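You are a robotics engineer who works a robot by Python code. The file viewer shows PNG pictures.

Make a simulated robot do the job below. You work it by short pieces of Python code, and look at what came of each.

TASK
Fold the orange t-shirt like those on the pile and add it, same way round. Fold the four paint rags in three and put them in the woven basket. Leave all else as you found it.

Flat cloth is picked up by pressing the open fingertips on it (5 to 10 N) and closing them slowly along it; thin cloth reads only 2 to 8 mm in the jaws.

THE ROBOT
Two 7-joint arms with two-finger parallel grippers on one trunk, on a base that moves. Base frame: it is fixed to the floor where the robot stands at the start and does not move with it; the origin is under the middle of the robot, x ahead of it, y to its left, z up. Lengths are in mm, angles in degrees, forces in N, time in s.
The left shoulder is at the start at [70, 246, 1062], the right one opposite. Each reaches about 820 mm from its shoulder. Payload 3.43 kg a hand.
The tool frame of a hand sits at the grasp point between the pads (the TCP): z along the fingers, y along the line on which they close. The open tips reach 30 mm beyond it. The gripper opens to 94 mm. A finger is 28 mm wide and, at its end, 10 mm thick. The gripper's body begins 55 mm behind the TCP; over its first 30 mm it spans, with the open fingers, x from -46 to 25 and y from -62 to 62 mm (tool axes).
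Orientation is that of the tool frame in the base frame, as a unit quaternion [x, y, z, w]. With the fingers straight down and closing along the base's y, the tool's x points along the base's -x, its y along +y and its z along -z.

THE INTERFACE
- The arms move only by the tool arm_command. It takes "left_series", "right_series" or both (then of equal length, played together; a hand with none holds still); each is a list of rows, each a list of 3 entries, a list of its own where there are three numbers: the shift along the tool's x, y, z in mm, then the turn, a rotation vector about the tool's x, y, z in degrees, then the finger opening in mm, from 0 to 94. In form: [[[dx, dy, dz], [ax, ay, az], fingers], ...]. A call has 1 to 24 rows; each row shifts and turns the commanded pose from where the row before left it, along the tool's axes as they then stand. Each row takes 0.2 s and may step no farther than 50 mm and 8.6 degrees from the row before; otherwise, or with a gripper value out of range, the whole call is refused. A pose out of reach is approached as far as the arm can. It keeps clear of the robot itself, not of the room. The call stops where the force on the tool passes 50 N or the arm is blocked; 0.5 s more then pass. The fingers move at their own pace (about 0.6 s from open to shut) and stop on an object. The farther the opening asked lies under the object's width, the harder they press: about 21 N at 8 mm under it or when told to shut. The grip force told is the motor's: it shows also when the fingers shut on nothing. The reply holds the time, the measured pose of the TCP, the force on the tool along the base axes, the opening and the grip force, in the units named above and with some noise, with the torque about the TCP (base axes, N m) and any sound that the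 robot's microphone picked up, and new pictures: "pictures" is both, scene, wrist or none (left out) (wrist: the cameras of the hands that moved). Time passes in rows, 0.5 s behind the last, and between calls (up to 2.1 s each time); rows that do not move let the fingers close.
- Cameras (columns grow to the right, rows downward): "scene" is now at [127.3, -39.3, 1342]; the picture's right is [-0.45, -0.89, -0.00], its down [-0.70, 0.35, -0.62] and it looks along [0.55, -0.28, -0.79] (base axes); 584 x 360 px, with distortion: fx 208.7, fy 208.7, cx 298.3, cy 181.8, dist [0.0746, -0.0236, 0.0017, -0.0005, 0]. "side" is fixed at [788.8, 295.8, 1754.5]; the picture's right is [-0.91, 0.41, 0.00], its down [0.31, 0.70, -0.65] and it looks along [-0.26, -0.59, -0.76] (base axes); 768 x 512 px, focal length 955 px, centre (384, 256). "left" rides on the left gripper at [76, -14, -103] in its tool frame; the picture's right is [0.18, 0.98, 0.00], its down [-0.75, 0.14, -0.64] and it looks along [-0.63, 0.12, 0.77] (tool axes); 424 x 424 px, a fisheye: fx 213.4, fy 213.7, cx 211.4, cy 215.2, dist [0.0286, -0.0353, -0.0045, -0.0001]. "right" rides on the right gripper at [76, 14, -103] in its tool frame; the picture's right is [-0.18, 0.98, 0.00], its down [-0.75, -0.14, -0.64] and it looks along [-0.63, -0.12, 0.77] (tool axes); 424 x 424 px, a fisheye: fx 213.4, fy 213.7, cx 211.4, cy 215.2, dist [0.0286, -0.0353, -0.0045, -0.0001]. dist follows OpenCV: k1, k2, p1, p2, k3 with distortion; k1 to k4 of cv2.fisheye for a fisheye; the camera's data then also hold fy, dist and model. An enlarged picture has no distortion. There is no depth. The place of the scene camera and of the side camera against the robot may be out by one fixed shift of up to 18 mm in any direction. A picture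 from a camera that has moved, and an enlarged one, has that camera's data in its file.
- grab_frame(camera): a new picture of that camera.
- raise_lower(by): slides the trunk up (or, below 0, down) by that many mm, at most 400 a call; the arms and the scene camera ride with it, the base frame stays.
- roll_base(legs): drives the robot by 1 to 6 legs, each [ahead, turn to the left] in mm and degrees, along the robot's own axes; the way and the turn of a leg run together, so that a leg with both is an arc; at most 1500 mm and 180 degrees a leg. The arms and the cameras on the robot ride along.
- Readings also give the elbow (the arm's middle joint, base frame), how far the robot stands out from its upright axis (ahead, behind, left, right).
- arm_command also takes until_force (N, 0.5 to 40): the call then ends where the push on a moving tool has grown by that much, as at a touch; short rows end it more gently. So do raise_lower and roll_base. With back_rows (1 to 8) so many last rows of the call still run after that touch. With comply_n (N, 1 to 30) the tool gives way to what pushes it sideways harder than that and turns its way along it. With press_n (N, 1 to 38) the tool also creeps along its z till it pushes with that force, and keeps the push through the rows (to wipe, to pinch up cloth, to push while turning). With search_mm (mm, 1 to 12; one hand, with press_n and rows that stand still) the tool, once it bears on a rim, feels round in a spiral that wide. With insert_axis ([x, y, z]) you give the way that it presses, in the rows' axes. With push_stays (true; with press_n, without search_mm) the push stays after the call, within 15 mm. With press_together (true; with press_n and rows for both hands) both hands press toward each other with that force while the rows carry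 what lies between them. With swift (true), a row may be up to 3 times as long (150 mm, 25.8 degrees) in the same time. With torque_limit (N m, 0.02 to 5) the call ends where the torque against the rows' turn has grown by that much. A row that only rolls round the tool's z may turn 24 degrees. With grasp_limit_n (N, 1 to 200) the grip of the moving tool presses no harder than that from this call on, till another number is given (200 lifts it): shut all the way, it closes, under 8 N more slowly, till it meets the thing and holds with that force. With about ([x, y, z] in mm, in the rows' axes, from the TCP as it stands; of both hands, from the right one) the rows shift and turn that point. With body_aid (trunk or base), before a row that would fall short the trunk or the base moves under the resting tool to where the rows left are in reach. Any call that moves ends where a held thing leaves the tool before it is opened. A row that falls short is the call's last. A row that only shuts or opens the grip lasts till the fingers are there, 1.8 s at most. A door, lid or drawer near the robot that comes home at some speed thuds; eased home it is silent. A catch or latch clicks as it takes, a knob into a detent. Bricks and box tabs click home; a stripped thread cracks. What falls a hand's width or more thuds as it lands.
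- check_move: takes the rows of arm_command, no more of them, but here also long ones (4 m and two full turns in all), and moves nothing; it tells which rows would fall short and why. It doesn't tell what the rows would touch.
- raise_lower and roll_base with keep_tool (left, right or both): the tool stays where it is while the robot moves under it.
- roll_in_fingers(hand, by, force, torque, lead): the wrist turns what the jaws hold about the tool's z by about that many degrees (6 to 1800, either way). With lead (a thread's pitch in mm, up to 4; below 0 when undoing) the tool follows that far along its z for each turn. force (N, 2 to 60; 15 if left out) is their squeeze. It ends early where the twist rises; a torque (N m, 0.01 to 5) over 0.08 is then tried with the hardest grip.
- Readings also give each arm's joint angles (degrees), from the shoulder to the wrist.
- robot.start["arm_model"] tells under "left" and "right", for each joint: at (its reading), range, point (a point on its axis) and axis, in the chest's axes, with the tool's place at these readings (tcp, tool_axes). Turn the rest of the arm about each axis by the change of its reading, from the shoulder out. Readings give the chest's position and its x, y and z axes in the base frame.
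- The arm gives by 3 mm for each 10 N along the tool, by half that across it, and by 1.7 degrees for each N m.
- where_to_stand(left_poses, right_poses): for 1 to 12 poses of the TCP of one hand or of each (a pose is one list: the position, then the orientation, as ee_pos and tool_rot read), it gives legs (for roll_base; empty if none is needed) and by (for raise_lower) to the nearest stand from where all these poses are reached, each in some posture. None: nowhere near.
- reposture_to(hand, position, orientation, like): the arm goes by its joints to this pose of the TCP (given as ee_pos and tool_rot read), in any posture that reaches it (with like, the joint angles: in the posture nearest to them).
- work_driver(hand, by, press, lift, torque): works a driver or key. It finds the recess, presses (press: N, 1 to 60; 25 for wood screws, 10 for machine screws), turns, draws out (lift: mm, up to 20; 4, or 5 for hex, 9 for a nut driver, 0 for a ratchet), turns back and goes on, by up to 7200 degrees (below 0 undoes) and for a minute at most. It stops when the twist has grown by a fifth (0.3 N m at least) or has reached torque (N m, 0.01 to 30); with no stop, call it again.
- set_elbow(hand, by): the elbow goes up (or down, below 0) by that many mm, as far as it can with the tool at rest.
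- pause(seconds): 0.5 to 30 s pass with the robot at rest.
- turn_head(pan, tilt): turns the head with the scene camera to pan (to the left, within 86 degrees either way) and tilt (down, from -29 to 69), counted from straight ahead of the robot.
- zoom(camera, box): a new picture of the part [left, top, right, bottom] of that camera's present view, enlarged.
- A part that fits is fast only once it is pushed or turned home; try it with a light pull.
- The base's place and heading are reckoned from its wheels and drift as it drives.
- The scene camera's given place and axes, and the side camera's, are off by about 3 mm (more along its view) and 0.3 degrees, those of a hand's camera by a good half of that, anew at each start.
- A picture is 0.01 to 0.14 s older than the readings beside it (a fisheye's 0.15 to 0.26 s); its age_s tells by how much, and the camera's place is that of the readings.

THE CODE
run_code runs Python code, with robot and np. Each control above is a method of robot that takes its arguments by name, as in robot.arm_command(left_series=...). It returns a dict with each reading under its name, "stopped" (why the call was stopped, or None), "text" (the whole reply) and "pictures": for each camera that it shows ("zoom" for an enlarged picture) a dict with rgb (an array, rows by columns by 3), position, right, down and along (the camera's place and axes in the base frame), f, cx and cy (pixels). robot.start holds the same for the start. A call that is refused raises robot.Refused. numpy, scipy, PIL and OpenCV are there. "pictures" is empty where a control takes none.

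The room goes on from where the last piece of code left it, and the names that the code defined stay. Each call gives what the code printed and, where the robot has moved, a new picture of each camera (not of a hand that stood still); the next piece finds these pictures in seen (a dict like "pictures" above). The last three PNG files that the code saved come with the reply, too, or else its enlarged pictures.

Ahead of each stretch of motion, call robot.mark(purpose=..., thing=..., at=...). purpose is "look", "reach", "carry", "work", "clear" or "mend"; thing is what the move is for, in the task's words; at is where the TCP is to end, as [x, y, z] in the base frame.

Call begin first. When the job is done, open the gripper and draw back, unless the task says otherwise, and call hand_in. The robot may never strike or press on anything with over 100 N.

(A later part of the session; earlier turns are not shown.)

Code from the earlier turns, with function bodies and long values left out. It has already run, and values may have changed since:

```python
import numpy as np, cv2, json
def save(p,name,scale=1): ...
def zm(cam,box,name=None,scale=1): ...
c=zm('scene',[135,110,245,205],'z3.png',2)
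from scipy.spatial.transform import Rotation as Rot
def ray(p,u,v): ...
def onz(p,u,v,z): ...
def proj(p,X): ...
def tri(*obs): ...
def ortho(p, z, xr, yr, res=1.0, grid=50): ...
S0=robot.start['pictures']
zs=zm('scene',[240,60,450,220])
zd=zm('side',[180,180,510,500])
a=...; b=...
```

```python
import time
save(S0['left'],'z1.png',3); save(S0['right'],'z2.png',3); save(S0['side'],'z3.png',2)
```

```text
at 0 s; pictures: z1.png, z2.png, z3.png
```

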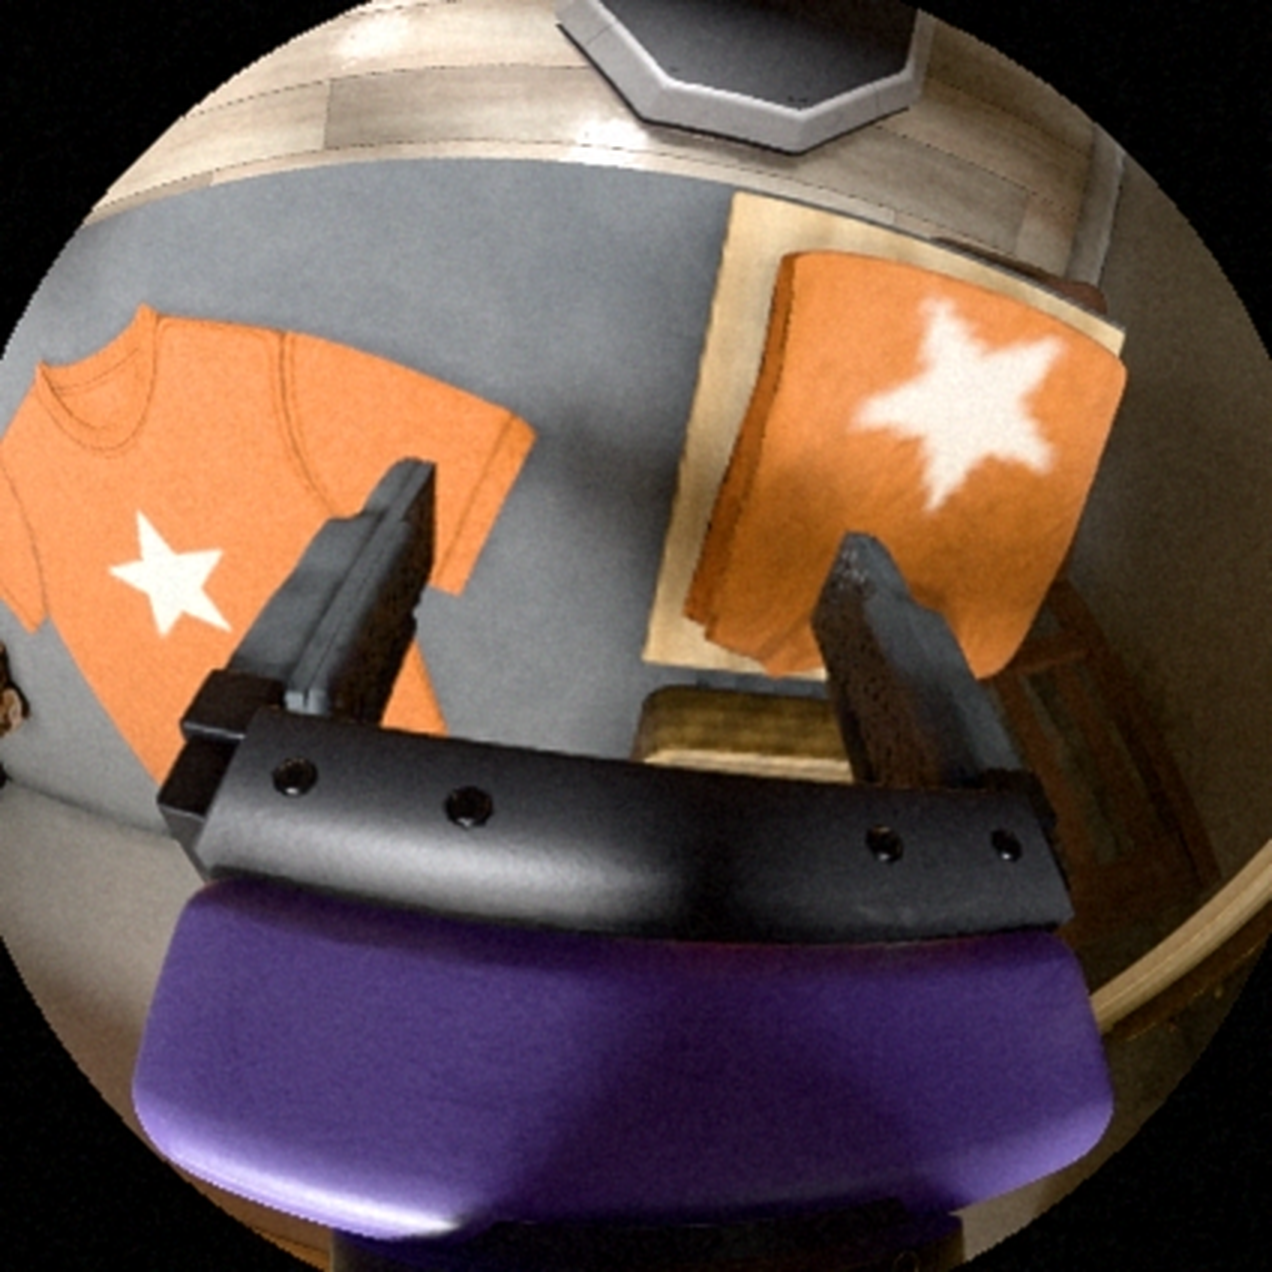

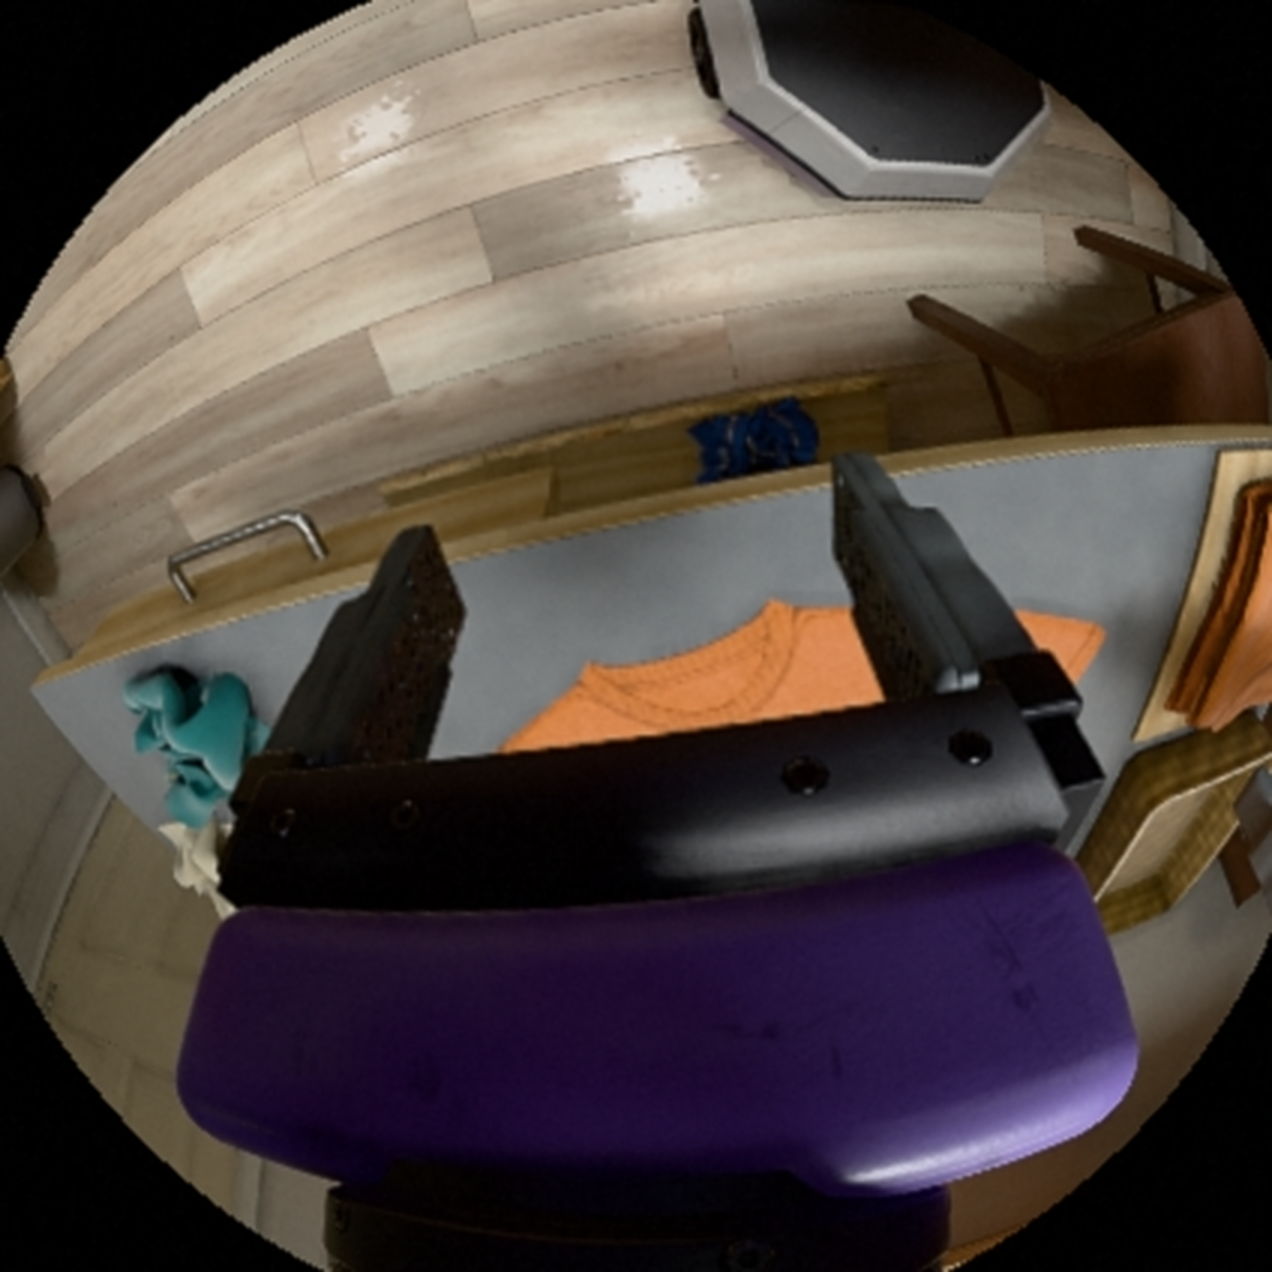

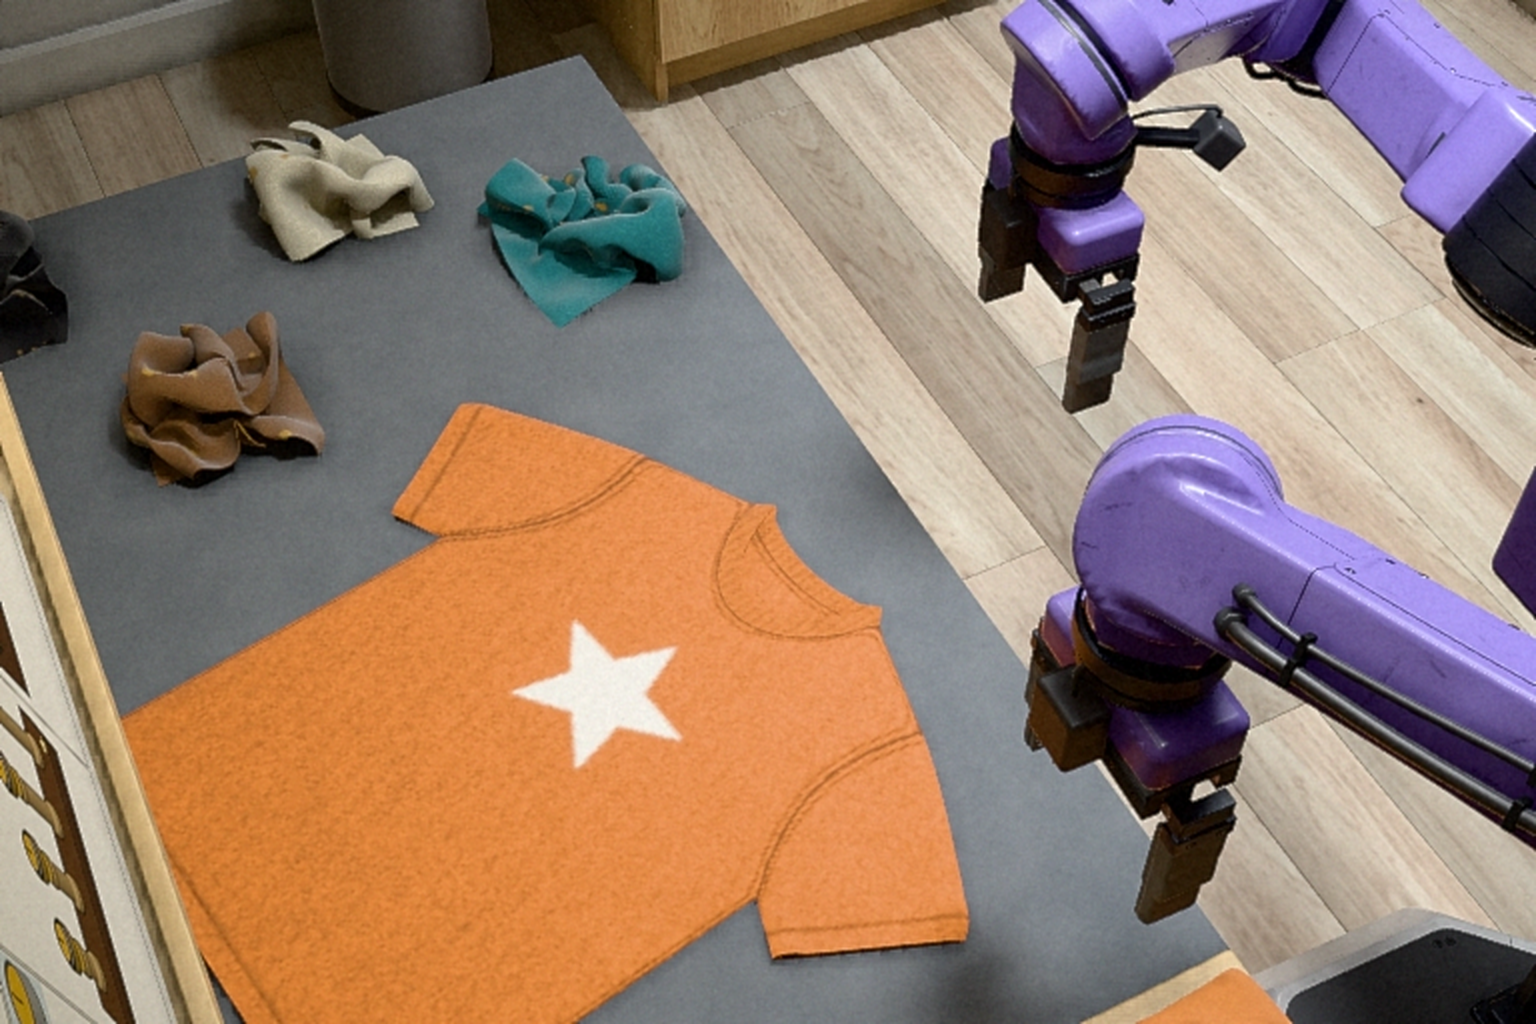

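```python
from scipy.optimize import least_squares
def u(pt,s): return ((pt[0]+0.5)/s-0.5,(pt[1]+0.5)/s-0.5)
# side(2x), left(3x), right(3x), scene zoom zs
pts={
'cL':dict(side=u((880,606),2),left=u((143,302),3),right=u((773,599),3)),
'cR':dict(side=u((774,505),2),left=u((40,362),3),right=u((586,661),3)),
'sLo':dict(side=u((968,939),2),left=u((538,433),3),right=u((1107,628),3),zs=(120,316)),
'sLi':dict(side=u((772,956),2),left=u((461,596),3)),
'A':dict(side=u((576,770),2),left=u((232,632),3),zs=(195,198)),
'B':dict(side=u((511,694),2),left=u((163,637),3),zs=(225,180)),
'C':dict(side=u((575,618),2),left=u((108,571),3),zs=(260,194)),
'D':dict(side=u((679,646),2),left=u((139,509),3),zs=(252,222)),
'E':dict(side=u((683,742),2),left=u((224,549),3),zs=(209,225)),
}
cams=dict(side=S0['side'],left=S0['left'],right=S0['right'],zs=zs)
def adj(p,sh=np.zeros(3),rv=np.zeros(3)):
    q=dict(p); R=Rot.from_rotvec(rv); q['position']=np.array(p['position'])+sh
    for k in('right','down','along'): q[k]=R.apply(np.array(p[k]))
    return q
names=list(pts)
def res(x):
    sh=x[:3]; z=x[3]; r=[]
    cs={}
    for i,c in enumerate(cams):
        cs[c]=adj(cams[c],(sh if c in('side','zs') else 0)+x[4+6*i:7+6*i],np.radians(x[7+6*i:10+6*i]))
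        s=1 if c in('side','zs') else .55
        r+=list(x[4+6*i:7+6*i]/(2*s))+list(x[7+6*i:10+6*i]/(.25*s))
    for j,n in enumerate(names):
        X=[*x[28+2*j:30+2*j],z]
        for c,uv in pts[n].items(): r+=list((proj(cs[c],X)[0]-uv)/0.7)
    r+=list(sh/12)
    return np.array(r)
x0=np.zeros(28+2*len(names)); x0[3]=800
for j,n in enumerate(names): x0[28+2*j:30+2*j]=onz(S0['side'],*pts[n]['side'],800)[:2]
s=least_squares(res,x0); print(s.x[:28].round(2),s.cost)
for j,n in enumerate(names): print(n,s.x[28+2*j:30+2*j].round(1))
SH=s.x[:3].copy()
# pile points: scene zoom a (2x), left (3x), right(3x)
pa=zm('scene',[150,175,270,305]); pa=adj(pa,SH)
for n,A,L in [('star top',(531,274),(932,511)),('star R',(666,280),(854,424)),('star BR',(672,412),(934,297)),('star BL',(502,502),(1063,340)),('star L',(428,396),(1051,472)),('board FR',(865,404),(735,193)),('board BR',(692,30),(644,660)),('board FL',(382,657),(1125,334)),('collar R',(570,72),(778,676))]:
    print(n,tri((pa,*u(A,2)),(S0['left'],*u(L,3))))
# shelf edge: intersection of two planes
def plane(p,a,b):
    o,d1=ray(p,*a); _,d2=ray(p,*b); n=np.cross(d1,d2); n/=np.linalg.norm(n); return n,n@o
n1,c1=plane(adj(S0['side'],SH),u((3,375),2),u((222,1020),2))
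n2,c2=plane(adj(S0['scene'],SH),u((108,76),2.5),u((660,3),2.5))
for y in(200,0,-300,-600):
    print(np.linalg.solve(np.array([n1,n2,[0,1,0]]),[c1,c2,y]).round())
```

```text
[-2.2000e+00 -3.3200e+00  7.3300e+00  8.0521e+02  3.2000e-01  6.5000e-01
  9.3000e-01 -6.0000e-02 -9.0000e-02 -3.4000e-01 -9.3000e-01 -3.2000e-01
 -1.2100e+00  5.0000e-02  1.8000e-01 -4.0000e-02  9.5000e-01  3.5000e-01
  1.1500e+00  1.0000e-02 -1.4000e-01  8.0000e-02 -3.9000e-01 -7.4000e-01
 -7.2000e-01 -2.0000e-02  2.1000e-01 -8.0000e-02] 15.960558148319915
cL [ 420.6 -346.6]
cR [ 446.4 -451. ]
sLo [ 480.6 -119.5]
sLi [ 583.6 -154.6]
A [ 638.7 -313.5]
B [ 655.4 -380.3]
C [ 600.1 -417. ]
D [ 549.3 -370.3]
E [ 573.7 -305.3]
star top (array([466.7,  66.6, 846. ]), [1.0, 1.0])
star R (array([434.8,  11.4, 848.7]), [0.2, 0.2])
star BR (array([371.9,  25.8, 849.3]), [0.8, 0.8])
star BL (array([366.6,  97.9, 845.5]), [1.0, 1.0])
star L (array([427.1, 118.6, 848.4]), [0.4, 0.4])
board FR (array([355.2, -52.3, 805.5]), [1.4, 1.4])
board BR (array([623.9, -40.1, 794.9]), [0.4, 0.4])
board FL (array([344.3, 165.4, 807.5]), [0.2, 0.2])
collar R (array([580.5,  25.5, 843.9]), [0.1, 0.1])
[ 825.  200. 1188.]
[ 835.    0. 1189.]
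[ 848. -300. 1189.]
[ 862. -600. 1189.]
at 0 s; pictures: 012_zoom.png
```

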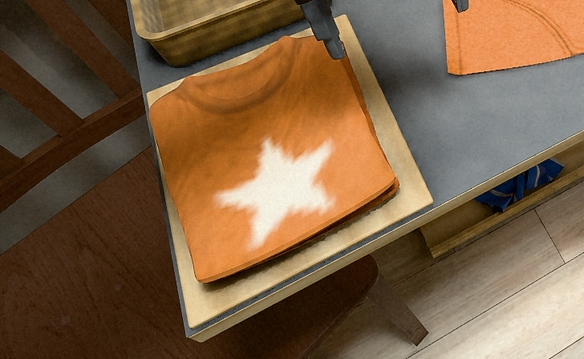

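```python
SH=np.array([-2.5,-3.3,7.0])
def fx(p,cam):
    return adj(p,SH) if cam in('scene','side') else p
o1=ortho(pa,845,(320,640),(-80,200),0.4,20); o2=ortho(S0['left'],845,(320,640),(-80,200),0.4,20)
save(np.hstack([o1,o2]),'o1.png')
b=zm('right',[360,140,424,255],'z2.png',2)
c=zm('scene',[165,235,260,290],'z3.png',2)
```

```text
at 0 s; pictures: o1.png, z2.png, z3.png
```

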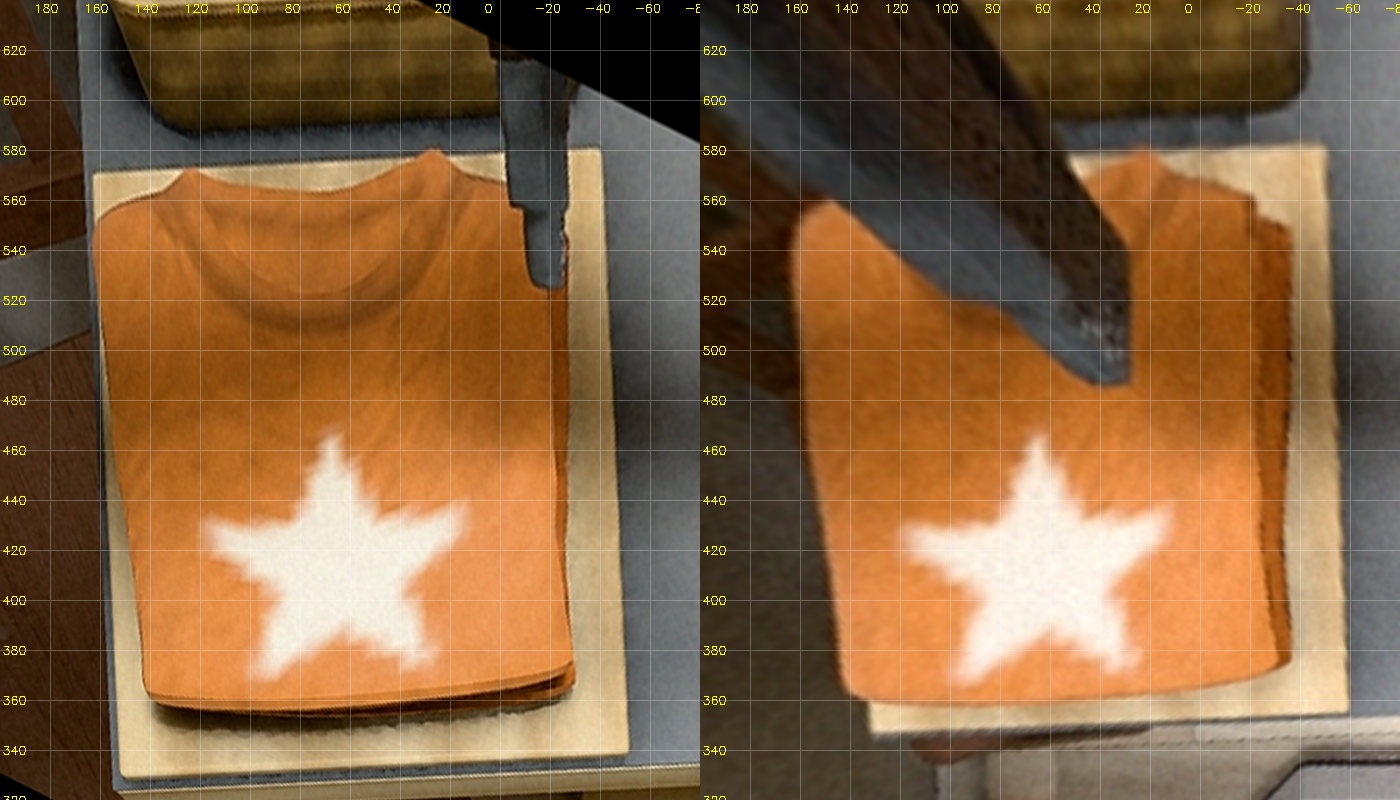

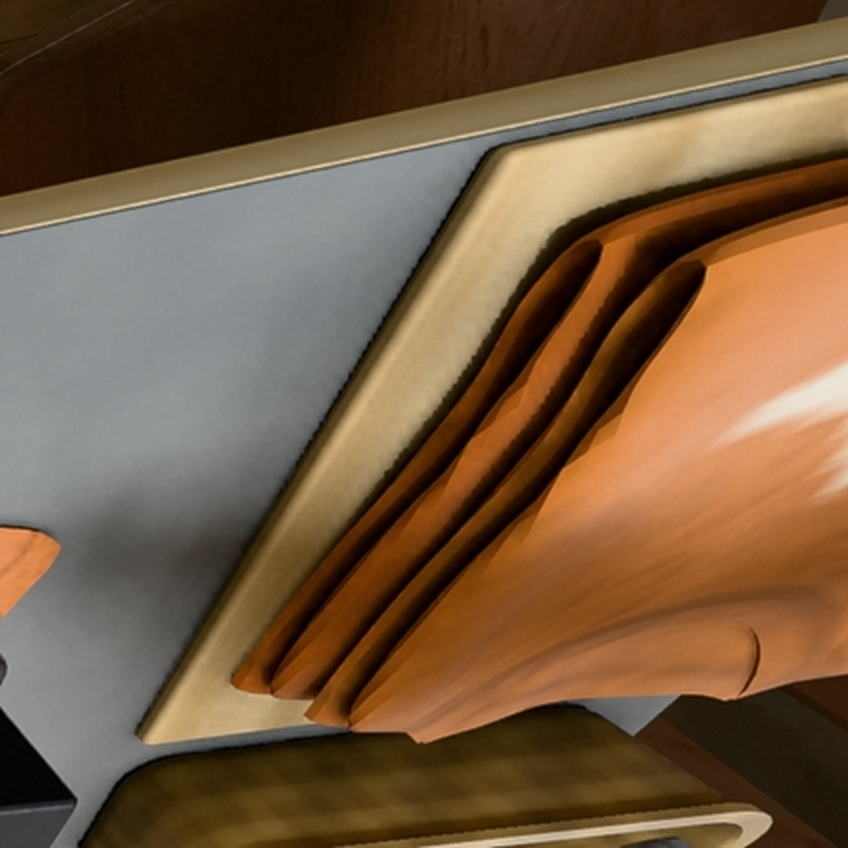

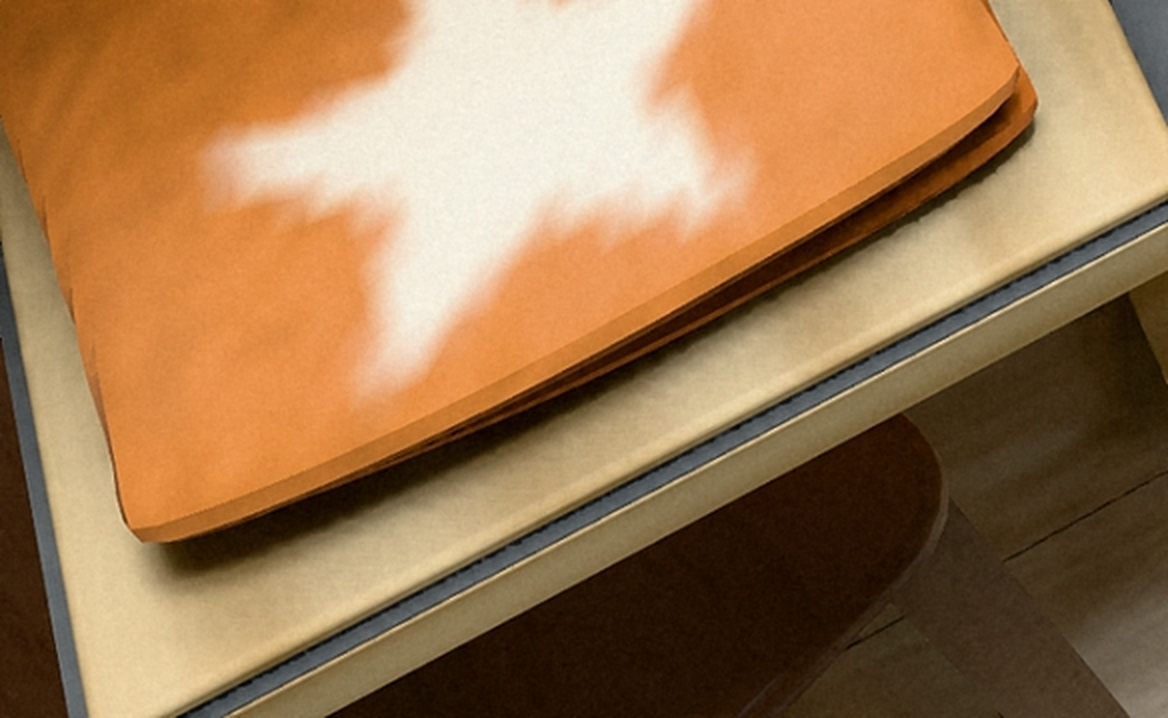

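```python
sc=adj(S0['scene'],SH); sd=adj(S0['side'],SH); Lc=S0['left']; Rc=S0['right']
print('lower shelf corner',tri((sc,*u((655,665),2.5)),(Rc,*u((886,378),3))))
print('chair leg',tri((sc,*u((640,745),2.5)),(Rc,*u((912,300),3))))
print('handle L',tri((sc,*u((1035,467),2.5)),(Rc,*u((300,515),3))))
print('handle R',tri((sc,*u((1097,428),2.5)),(Rc,*u((173,563),3))))
print('base front R',tri((Rc,*u((845,197),3)),(Lc,*u((640,122),3))))
print('base front L',tri((Rc,*u((982,200),3)),(Lc,*u((795,153),3))))
print('base side',tri((Rc,*u((722,105),3)),(Lc,*u((555,22),3))))
print('table FR',onz(sd,*u((581,56),2),803),tri((sd,*u((581,56),2)),(Rc,*u((33,688),3))))
print('shelf right end',onz(Rc,*u((378,487),3),500))
pb=adj(zm('scene',[135,110,245,205]),SH)
print('basket rim near-left',tri((pb,*u((345,590),2)),(Rc,*u((1272,748),3))))
# rim near edge: planes
n1,c1=plane(pb,u((380,590),2),u((720,462),2)); n2,c2=plane(Lc,u((700,762),3),u((840,775),3))
for y in(100,0): print(np.linalg.solve(np.array([n1,n2,[0,1,0]]),[c1,c2,y]).round())
save(ortho(pb,870,(550,1000),(-120,250),0.5,20),'o1.png')
save(ortho(pb,808,(550,1000),(-120,250),0.5,20),'o2.png')
import importlib
for m in('numba','mujoco','torch','matplotlib','skimage'):
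    print(m, importlib.util.find_spec(m) is not None)
```

```text
lower shelf corner (array([560.1, -23.4,  64.9]), [4.1, 4.1])
chair leg (array([447.2,  69.3, -36.9]), [2.2, 2.2])
handle L (array([ 348.2, -623. ,  734.6]), [1.6, 1.6])
handle R (array([ 336.1, -693.1,  789.9]), [6.1, 6.1])
base front R (array([ 252. , -106.7,  177.3]), [5.3, 5.3])
base front L (array([249.5,  96.3, 192.7]), [3.0, 3.0])
base side (array([ 106.2, -247.2,  165.1]), [4.7, 4.7])
table FR [ 395.15191425 -962.04953155  803.        ] (array([ 392. , -973.7,  791.3]), [2.4, 2.4])
shelf right end [ 428.73253183 -686.97270787  500.        ]
basket rim near-left (array([643.5, 155.6, 843.8]), [0.7, 0.7])
[500. 100. 979.]
[541.   0. 945.]
numba False
mujoco True
torch False
matplotlib False
skimage False
at 0 s; pictures: o1.png, o2.png
```

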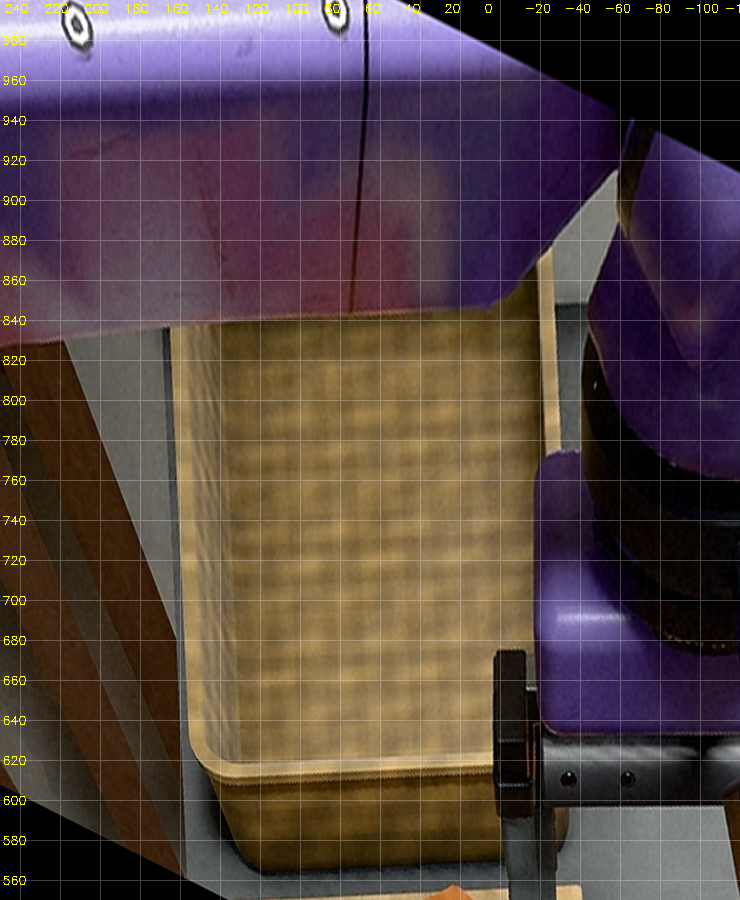

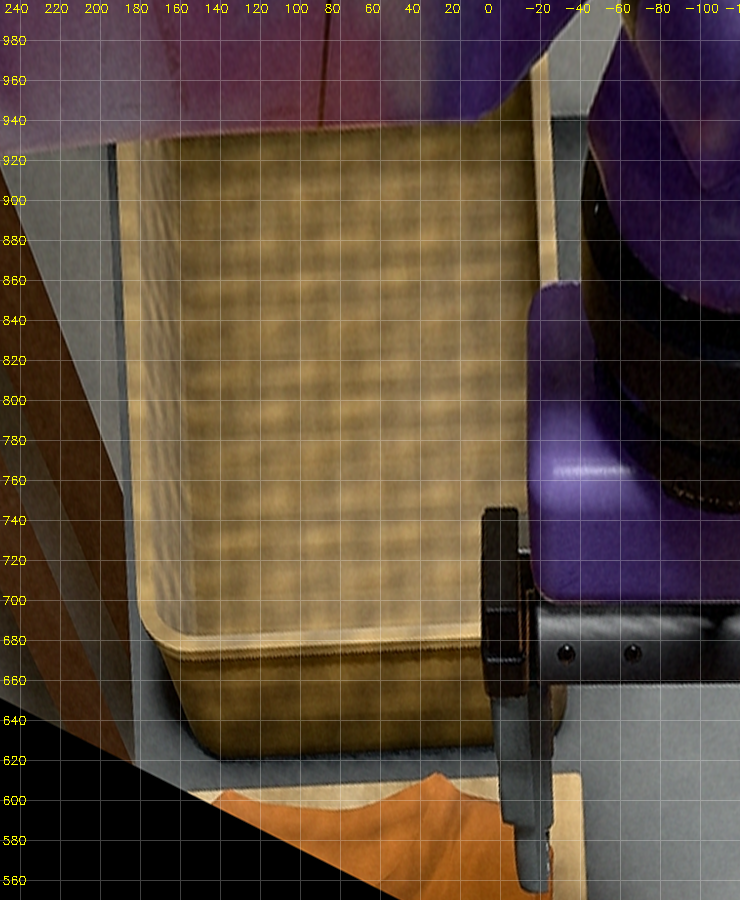

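```python
for z in (1100,1150,1200):
    print(z,[onz(sc,*u(q,2.5),z).round() for q in [(1025,700),(700,895),(1195,895)]])
zl=zm('left',[150,0,330,90],'z1.png',2)
print({k:v for k,v in zl.items() if k!='rgb'})
save(ortho(Lc,230,(-300,400),(-400,400),1,50),'o1.png')
zz=zm('scene',[230,230,584,360],'z2.png',2)
```

```text
1100 [array([ 125., -178., 1100.]), array([ 130.,  -26., 1100.]), array([  53., -184., 1100.])]
1150 [array([ 125., -151., 1150.]), array([ 129.,  -30., 1150.]), array([  67., -155., 1150.])]
1200 [array([ 125., -124., 1200.]), array([ 128.,  -33., 1200.]), array([  82., -127., 1200.])]
{'position': array([ 365.8,  -93.8, 1096.9]), 'right': array([-1.845e-01,  9.829e-01, -9.000e-04]), 'down': array([0.7531, 0.142 , 0.6424]), 'along': array([ 0.6316,  0.1178, -0.7664]), 'f': 160.3, 'cx': 80.1, 'cy': 343.5, 'age_s': 0.239}
at 0 s; pictures: z1.png, o1.png, z2.png
```

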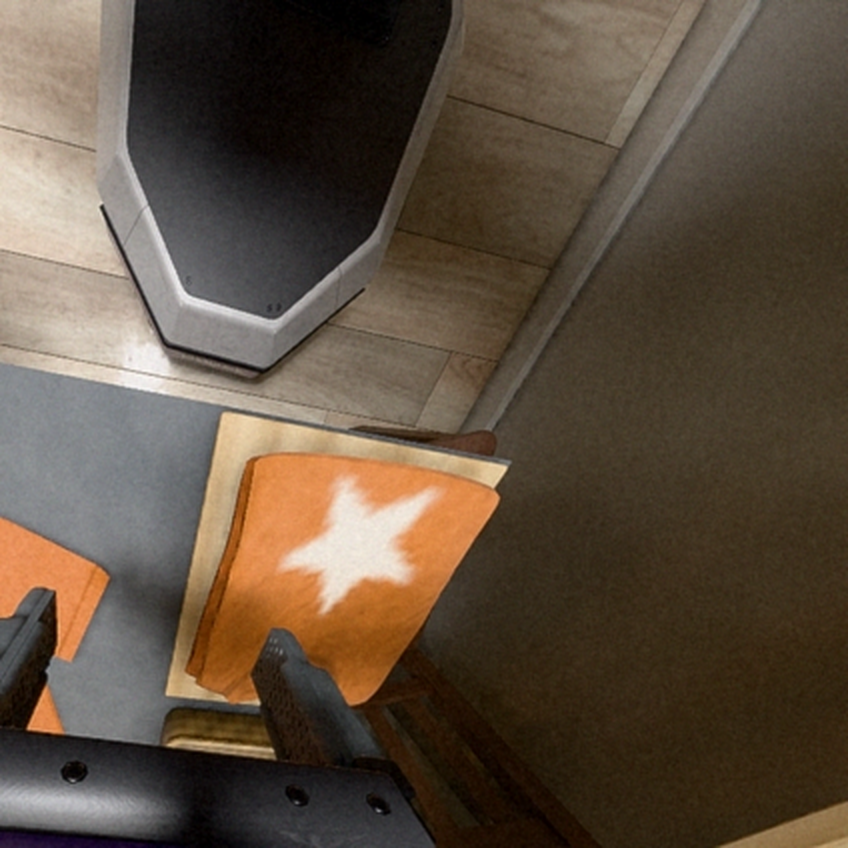

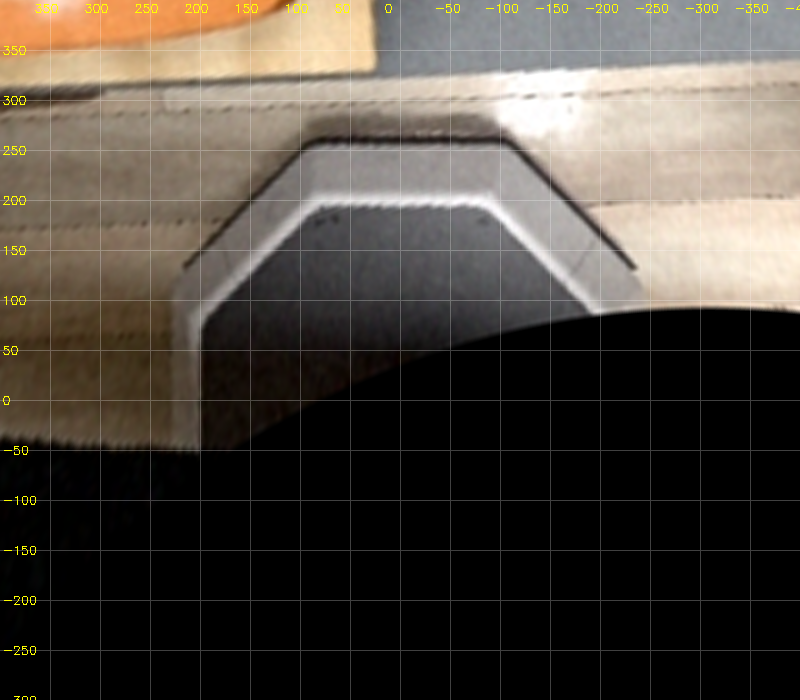

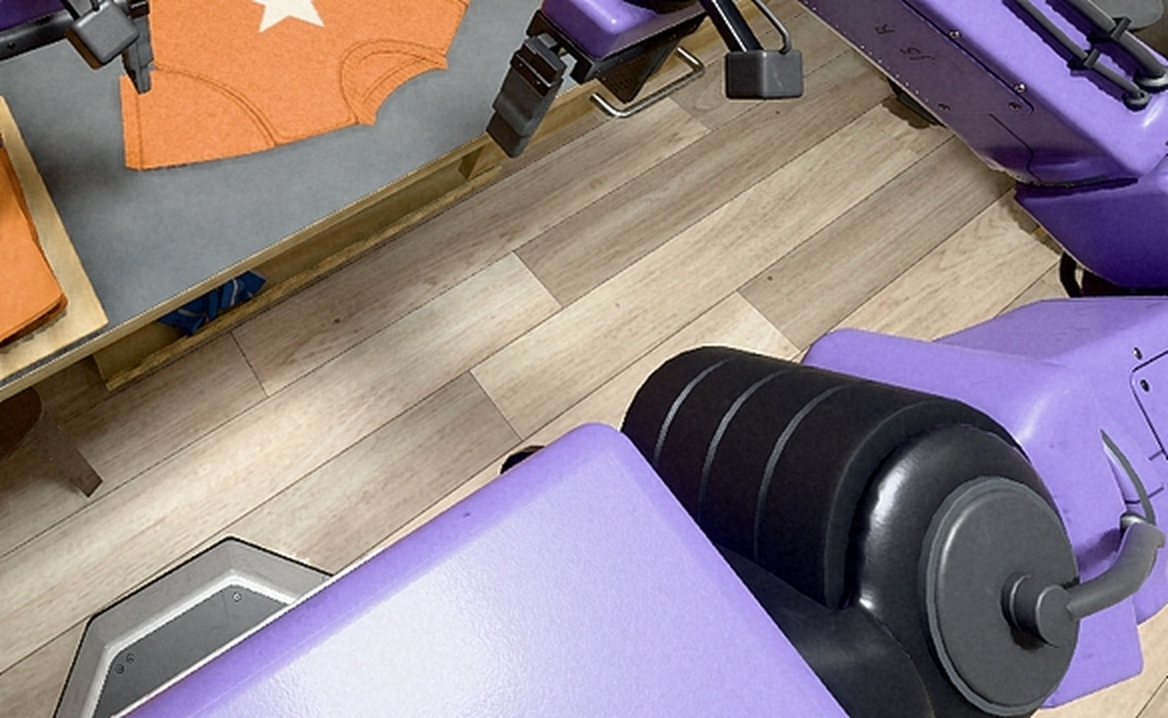

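```python
AM=robot.start['arm_model']
def rodr(a,t):
    K=np.array([[0,-a[2],a[1]],[a[2],0,-a[0]],[-a[1],a[0],0]]); return np.eye(3)+np.sin(t)*K+(1-np.cos(t))*K@K
MD={}
for h in('left','right'):
    m=AM[h]; ax=np.array(m['axis']); ax/=np.linalg.norm(ax,axis=1)[:,None]
    U,_,V=np.linalg.svd(np.array(m['tool_axes']).T)
    MD[h]=dict(q0=np.radians(m['at']),lim=np.radians(m['range']),pt=np.array(m['point']),ax=ax,tcp=np.array(m['tcp']),R=U@V)
def fk(h,q):
    m=MD[h]; R=np.eye(3); t=np.zeros(3); P=[];A=[]
    for i in range(7):
        P.append(R@m['pt'][i]+t); A.append(R@m['ax'][i])
        r=rodr(m['ax'][i],q[i]-m['q0'][i]); t=t+R@(m['pt'][i]-r@m['pt'][i]); R=R@r
    return R@m['tcp']+t,R@m['R'],np.array(P),np.array(A)
def ik(h,p,R,q,it=60,mid=0.05):
    m=MD[h]; q=q.copy(); lo=m['lim'][:,0]+.03; hi=m['lim'][:,1]-.03; c=(lo+hi)/2; w=(hi-lo)/2
    for k in range(it):
        x,Rr,P,A=fk(h,q); e=np.r_[p-x,200*Rot.from_matrix(R@Rr.T).as_rotvec()]
        if np.linalg.norm(e)<0.5 and k>3: break
        J=np.vstack([np.cross(A,x-P).T,200*A.T])
        Ji=J.T@np.linalg.inv(J@J.T+100*np.eye(6))
        g=-mid*((q-c)/w)**5*(k<it-15)
        dq=Ji@e+(np.eye(7)-Ji@J)@g*4
        sat=((q+dq<lo)|(q+dq>hi))
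        if sat.any():
            J2=J*(~sat); dq=J2.T@np.linalg.solve(J2@J2.T+100*np.eye(6),e)
        dq*=min(1,0.3/np.abs(dq).max()); q=np.clip(q+dq,lo,hi)
    x,Rr,P,A=fk(h,q); e=np.r_[p-x,200*Rot.from_matrix(R@Rr.T).as_rotvec()]
    return q,np.linalg.norm(e)
def Rz(a): return Rot.from_euler('z',a,degrees=True).as_matrix()
R0=np.diag([-1.,1,-1])
def HR(yaw,lean=0,ld=180):
    """hand pointing down, jaws closing along yaw+90; wrist leaned by 'lean' toward azimuth ld"""
    ax=np.array([-np.sin(np.radians(ld)),np.cos(np.radians(ld)),0])
    return rodr(ax,np.radians(lean))@Rz(yaw)@R0
def segd(a,b,c,d):
    s=np.linspace(0,1,12)[:,None]; X=a+(b-a)*s; v=d-c
    t=np.clip((X-c)@v/max(v@v,1e-9),0,1)[:,None]; return np.linalg.norm(X-(c+t*v),axis=1).min()
def caps(h,q,stand):
    x,R,P,A=fk(h,q); B=Rz(stand[2]); o=np.array([stand[0],stand[1],stand[3]])
    W=lambda v:B@v+o
    cam=np.array([76,-14 if h=='left' else 14,-110])
    return [(W(P[1]),W(P[3]),60),(W(P[3]),W(P[5]),52),(W(P[5]),W(x-R[:,2]*110),50),(W(x+R@[-10,-40,-75]),W(x+R@[-10,40,-75]),38),(W(x-R[:,2]*130),W(x+R@cam),22),(W(x-R[:,2]*50),W(x+R[:,2]*20),18)]
def clear(qL,qR,stand):
    a=caps('left',qL,stand); b=caps('right',qR,stand)
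    d=min(segd(p[0],p[1],r[0],r[1])-p[2]-r[2] for p in a for r in b)
    sh=1e9; wl=1e9; tb=1e9
    for k,c in enumerate(a+b):
        X=c[0]+(c[1]-c[0])*np.linspace(0,1,10)[:,None]
        xe=835-0.045*X[:,1]; dx=np.maximum(xe-X[:,0],0); dz=np.maximum(1185-X[:,2],0)
        sh=min(sh,(np.hypot(dx,dz)-c[2]).min()); wl=min(wl,(945-0.045*X[:,1]-X[:,0]-c[2]).min())
        if k%6<2: tb=min(tb,(X[:,2]-c[2]-803).min())
    B=Rz(stand[2]); o=np.array([stand[0],stand[1],stand[3]])
    bd=min(segd(c[0],c[1],B@[50,0,-100]+o,B@[50,0,300]+o)-c[2]-120 for c in a[1:]+b[1:])
    return dict(arms=round(d),shelf=round(sh),wall=round(wl),table=round(tb),body=round(bd))
def follow(path,stand,qL,qR,verbose=True):
    B=Rz(stand[2]); o=np.array([stand[0],stand[1],stand[3]]); out=[]
    for nm,L,Rr in path:
        eL=eR=0
        if L is not None: qL,eL=ik('left',B.T@(np.array(L[0])-o),B.T@L[1],qL)
        if Rr is not None: qR,eR=ik('right',B.T@(np.array(Rr[0])-o),B.T@Rr[1],qR)
        c=clear(qL,qR,stand); out.append((eL,eR,c))
        if verbose: print(nm,'err',round(eL),round(eR),c,np.degrees(qL).round().astype(int),np.degrees(qR).round().astype(int))
    return qL,qR,out
def frame(o,hd):
    a=np.array([np.cos(np.radians(hd)),np.sin(np.radians(hd)),0]); c=np.array([-a[1],a[0],0])
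    return lambda al,ac,z=0: np.array([o[0],o[1],0])+al*a+ac*c+np.array([0,0,z])
F0=frame((433.5,-398.8),13.9)
F1=frame((400,-370),14)
T=833
def pathB(F1,hd):
    return [('pinch',(F0(420,-92,T),HR(14)),(F0(42,-92,T),HR(14))),
 ('up1',(F1(420,-170,T+170),HR(hd,15,160)),(F1(42,-170,T+170),HR(hd))),
 ('up2',(F1(400,-260,T+350),HR(hd,25,160)),(F1(22,-260,T+350),HR(hd))),
 ('mid',(F1(420,-80,T+175),HR(hd,10,160)),(F1(42,-80,T+175),HR(hd))),
 ('down',(F1(420,92,T+10),HR(hd)),(F1(42,92,T+10),HR(hd))),
 ('flap0',(F1(430,-150,T),HR(hd)),(F1(115,-235,T),HR(hd))),
 ('flap1',(F1(430,-92,T+60),HR(hd)),(F1(115,-92,T+140),HR(hd))),
 ('flap2',(F1(430,-34,T+10),HR(hd)),(F1(115,51,T+10),HR(hd)))]
for st in [(170,-204,-50,1160),(170,-300,-40,1160),(180,-330,-30,1160)]:
    print(st); follow(pathB(F1,14),st,MD['left']['q0'],MD['right']['q0'])
```

```text
(170, -204, -50, 1160)
pinch err 0 0 {'arms': 230, 'shelf': 59, 'wall': 43, 'table': 168, 'body': 177} [  99   46   48   65   93   72 -126] [ 89   3  68  87 -66 -81  44]
up1 err 0 0 {'arms': 209, 'shelf': -1, 'wall': 79, 'table': 297, 'body': 196} [ 123   48   46   82   79   79 -112] [108  13  77  94 -44 -96  43]
up2 err 0 0 {'arms': 198, 'shelf': -16, 'wall': 92, 'table': 297, 'body': 212} [ 128   27   51   56   81   93 -124] [ 123   13   78   71  -17 -121   34]
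mid err 0 0 {'arms': 214, 'shelf': 2, 'wall': 91, 'table': 297, 'body': 128} [ 135   64   40   97   73   88 -117] [116   7  75 103 -41 -88  51]
down err 0 0 {'arms': 102, 'shelf': 111, 'wall': 112, 'table': 178, 'body': 35} [ 134  103   31  110   48   94 -131] [ 87 -15  71 103 -72 -86  80]
flap0 err 0 0 {'arms': 174, 'shelf': 62, 'wall': 54, 'table': 168, 'body': 189} [ 101   40   42   63  101   69 -125] [ 81  -4  78  56 -65 -90  23]
flap1 err 0 0 {'arms': 173, 'shelf': 28, 'wall': 66, 'table': 228, 'body': 160} [ 117   54   36   82   92   74 -122] [ 99  -4  82  83 -50 -99  52]
flap2 err 0 0 {'arms': 136, 'shelf': 58, 'wall': 77, 'table': 178, 'body': 86} [ 117   63   32   90   85   68 -118] [ 86 -20  72  84 -67 -87  66]
(170, -300, -40, 1160)
pinch err 0 0 {'arms': 230, 'shelf': 65, 'wall': 44, 'table': 168, 'body': 142} [  99   44   48   68   92   72 -130] [ 92   3  66  98 -69 -79  63]
up1 err 0 0 {'arms': 209, 'shelf': -1, 'wall': 79, 'table': 297, 'body': 137} [ 123   48   47   87   79   78 -116] [111  16  77 108 -45 -93  61]
up2 err 0 0 {'arms': 198, 'shelf': -16, 'wall': 92, 'table': 297, 'body': 197} [ 130   29   54   66   81   91 -125] [ 128   24   80   92  -16 -117   52]
mid err 0 0 {'arms': 166, 'shelf': 2, 'wall': 90, 'table': 297, 'body': 64} [ 133   63   42   99   74   87 -123] [118   5  77 110 -41 -85  69]
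down err 0 0 {'arms': 63, 'shelf': 110, 'wall': 112, 'table': 178, 'body': 17} [ 133   96   29  106   55   88 -138] [  72  -20   76   97  -76 -103   99]
flap0 err 0 0 {'arms': 174, 'shelf': 65, 'wall': 54, 'table': 168, 'body': 203} [ 102   38   42   67   99   68 -128] [ 74   8  87  78 -75 -99  48]
flap1 err 0 0 {'arms': 173, 'shelf': 33, 'wall': 66, 'table': 228, 'body': 127} [ 117   51   37   84   92   73 -127] [  92   -3   89   91  -54 -108   75]
flap2 err 0 0 {'arms': 103, 'shelf': 68, 'wall': 77, 'table': 178, 'body': 59} [ 116   60   33   90   86   67 -125] [  65  -21   84   82  -79 -109   85]
(180, -330, -30, 1160)
pinch err 0 0 {'arms': 230, 'shelf': 74, 'wall': 43, 'table': 168, 'body': 120} [  95   32   54   61   91   75 -135] [ 97   9  61 108 -72 -73  74]
up1 err 0 0 {'arms': 209, 'shelf': -1, 'wall': 79, 'table': 297, 'body': 110} [ 117   37   54   81   82   77 -119] [118  24  72 119 -45 -87  69]
up2 err 0 0 {'arms': 198, 'shelf': -16, 'wall': 92, 'table': 297, 'body': 182} [ 126   18   60   59   83   91 -128] [ 135   36   76  106  -14 -115   60]
mid err 0 0 {'arms': 176, 'shelf': 2, 'wall': 90, 'table': 297, 'body': 40} [ 124   52   50   94   79   84 -125] [122  10  75 118 -41 -81  78]
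down err 0 0 {'arms': 71, 'shelf': 104, 'wall': 112, 'table': 178, 'body': 18} [ 119   75   36  102   71   75 -134] [ 75 -19  75 100 -75 -99 108]
flap0 err 0 0 {'arms': 174, 'shelf': 78, 'wall': 54, 'table': 168, 'body': 214} [  95   28   52   60   93   74 -133] [ 77  21  83  94 -75 -94  59]
flap1 err 0 0 {'arms': 173, 'shelf': 38, 'wall': 66, 'table': 228, 'body': 105} [ 108   42   49   78   89   77 -131] [  96    6   86  102  -53 -103   84]
flap2 err 0 0 {'arms': 109, 'shelf': 75, 'wall': 77, 'table': 178, 'body': 73} [ 106   50   46   85   85   70 -129] [ 81 -19  75  87 -71 -92  92]
at 0 s; pictures: none, as the robot has not moved
```

```python
a=zm('side',[370,410,498,495],'z1.png',1.5)
b=zm('side',[335,240,463,325],'z2.png',1.5)
c=zm('side',[170,195,298,280],'z3.png',1.5)
```

```text
at 0 s; pictures: z1.png, z2.png, z3.png
```

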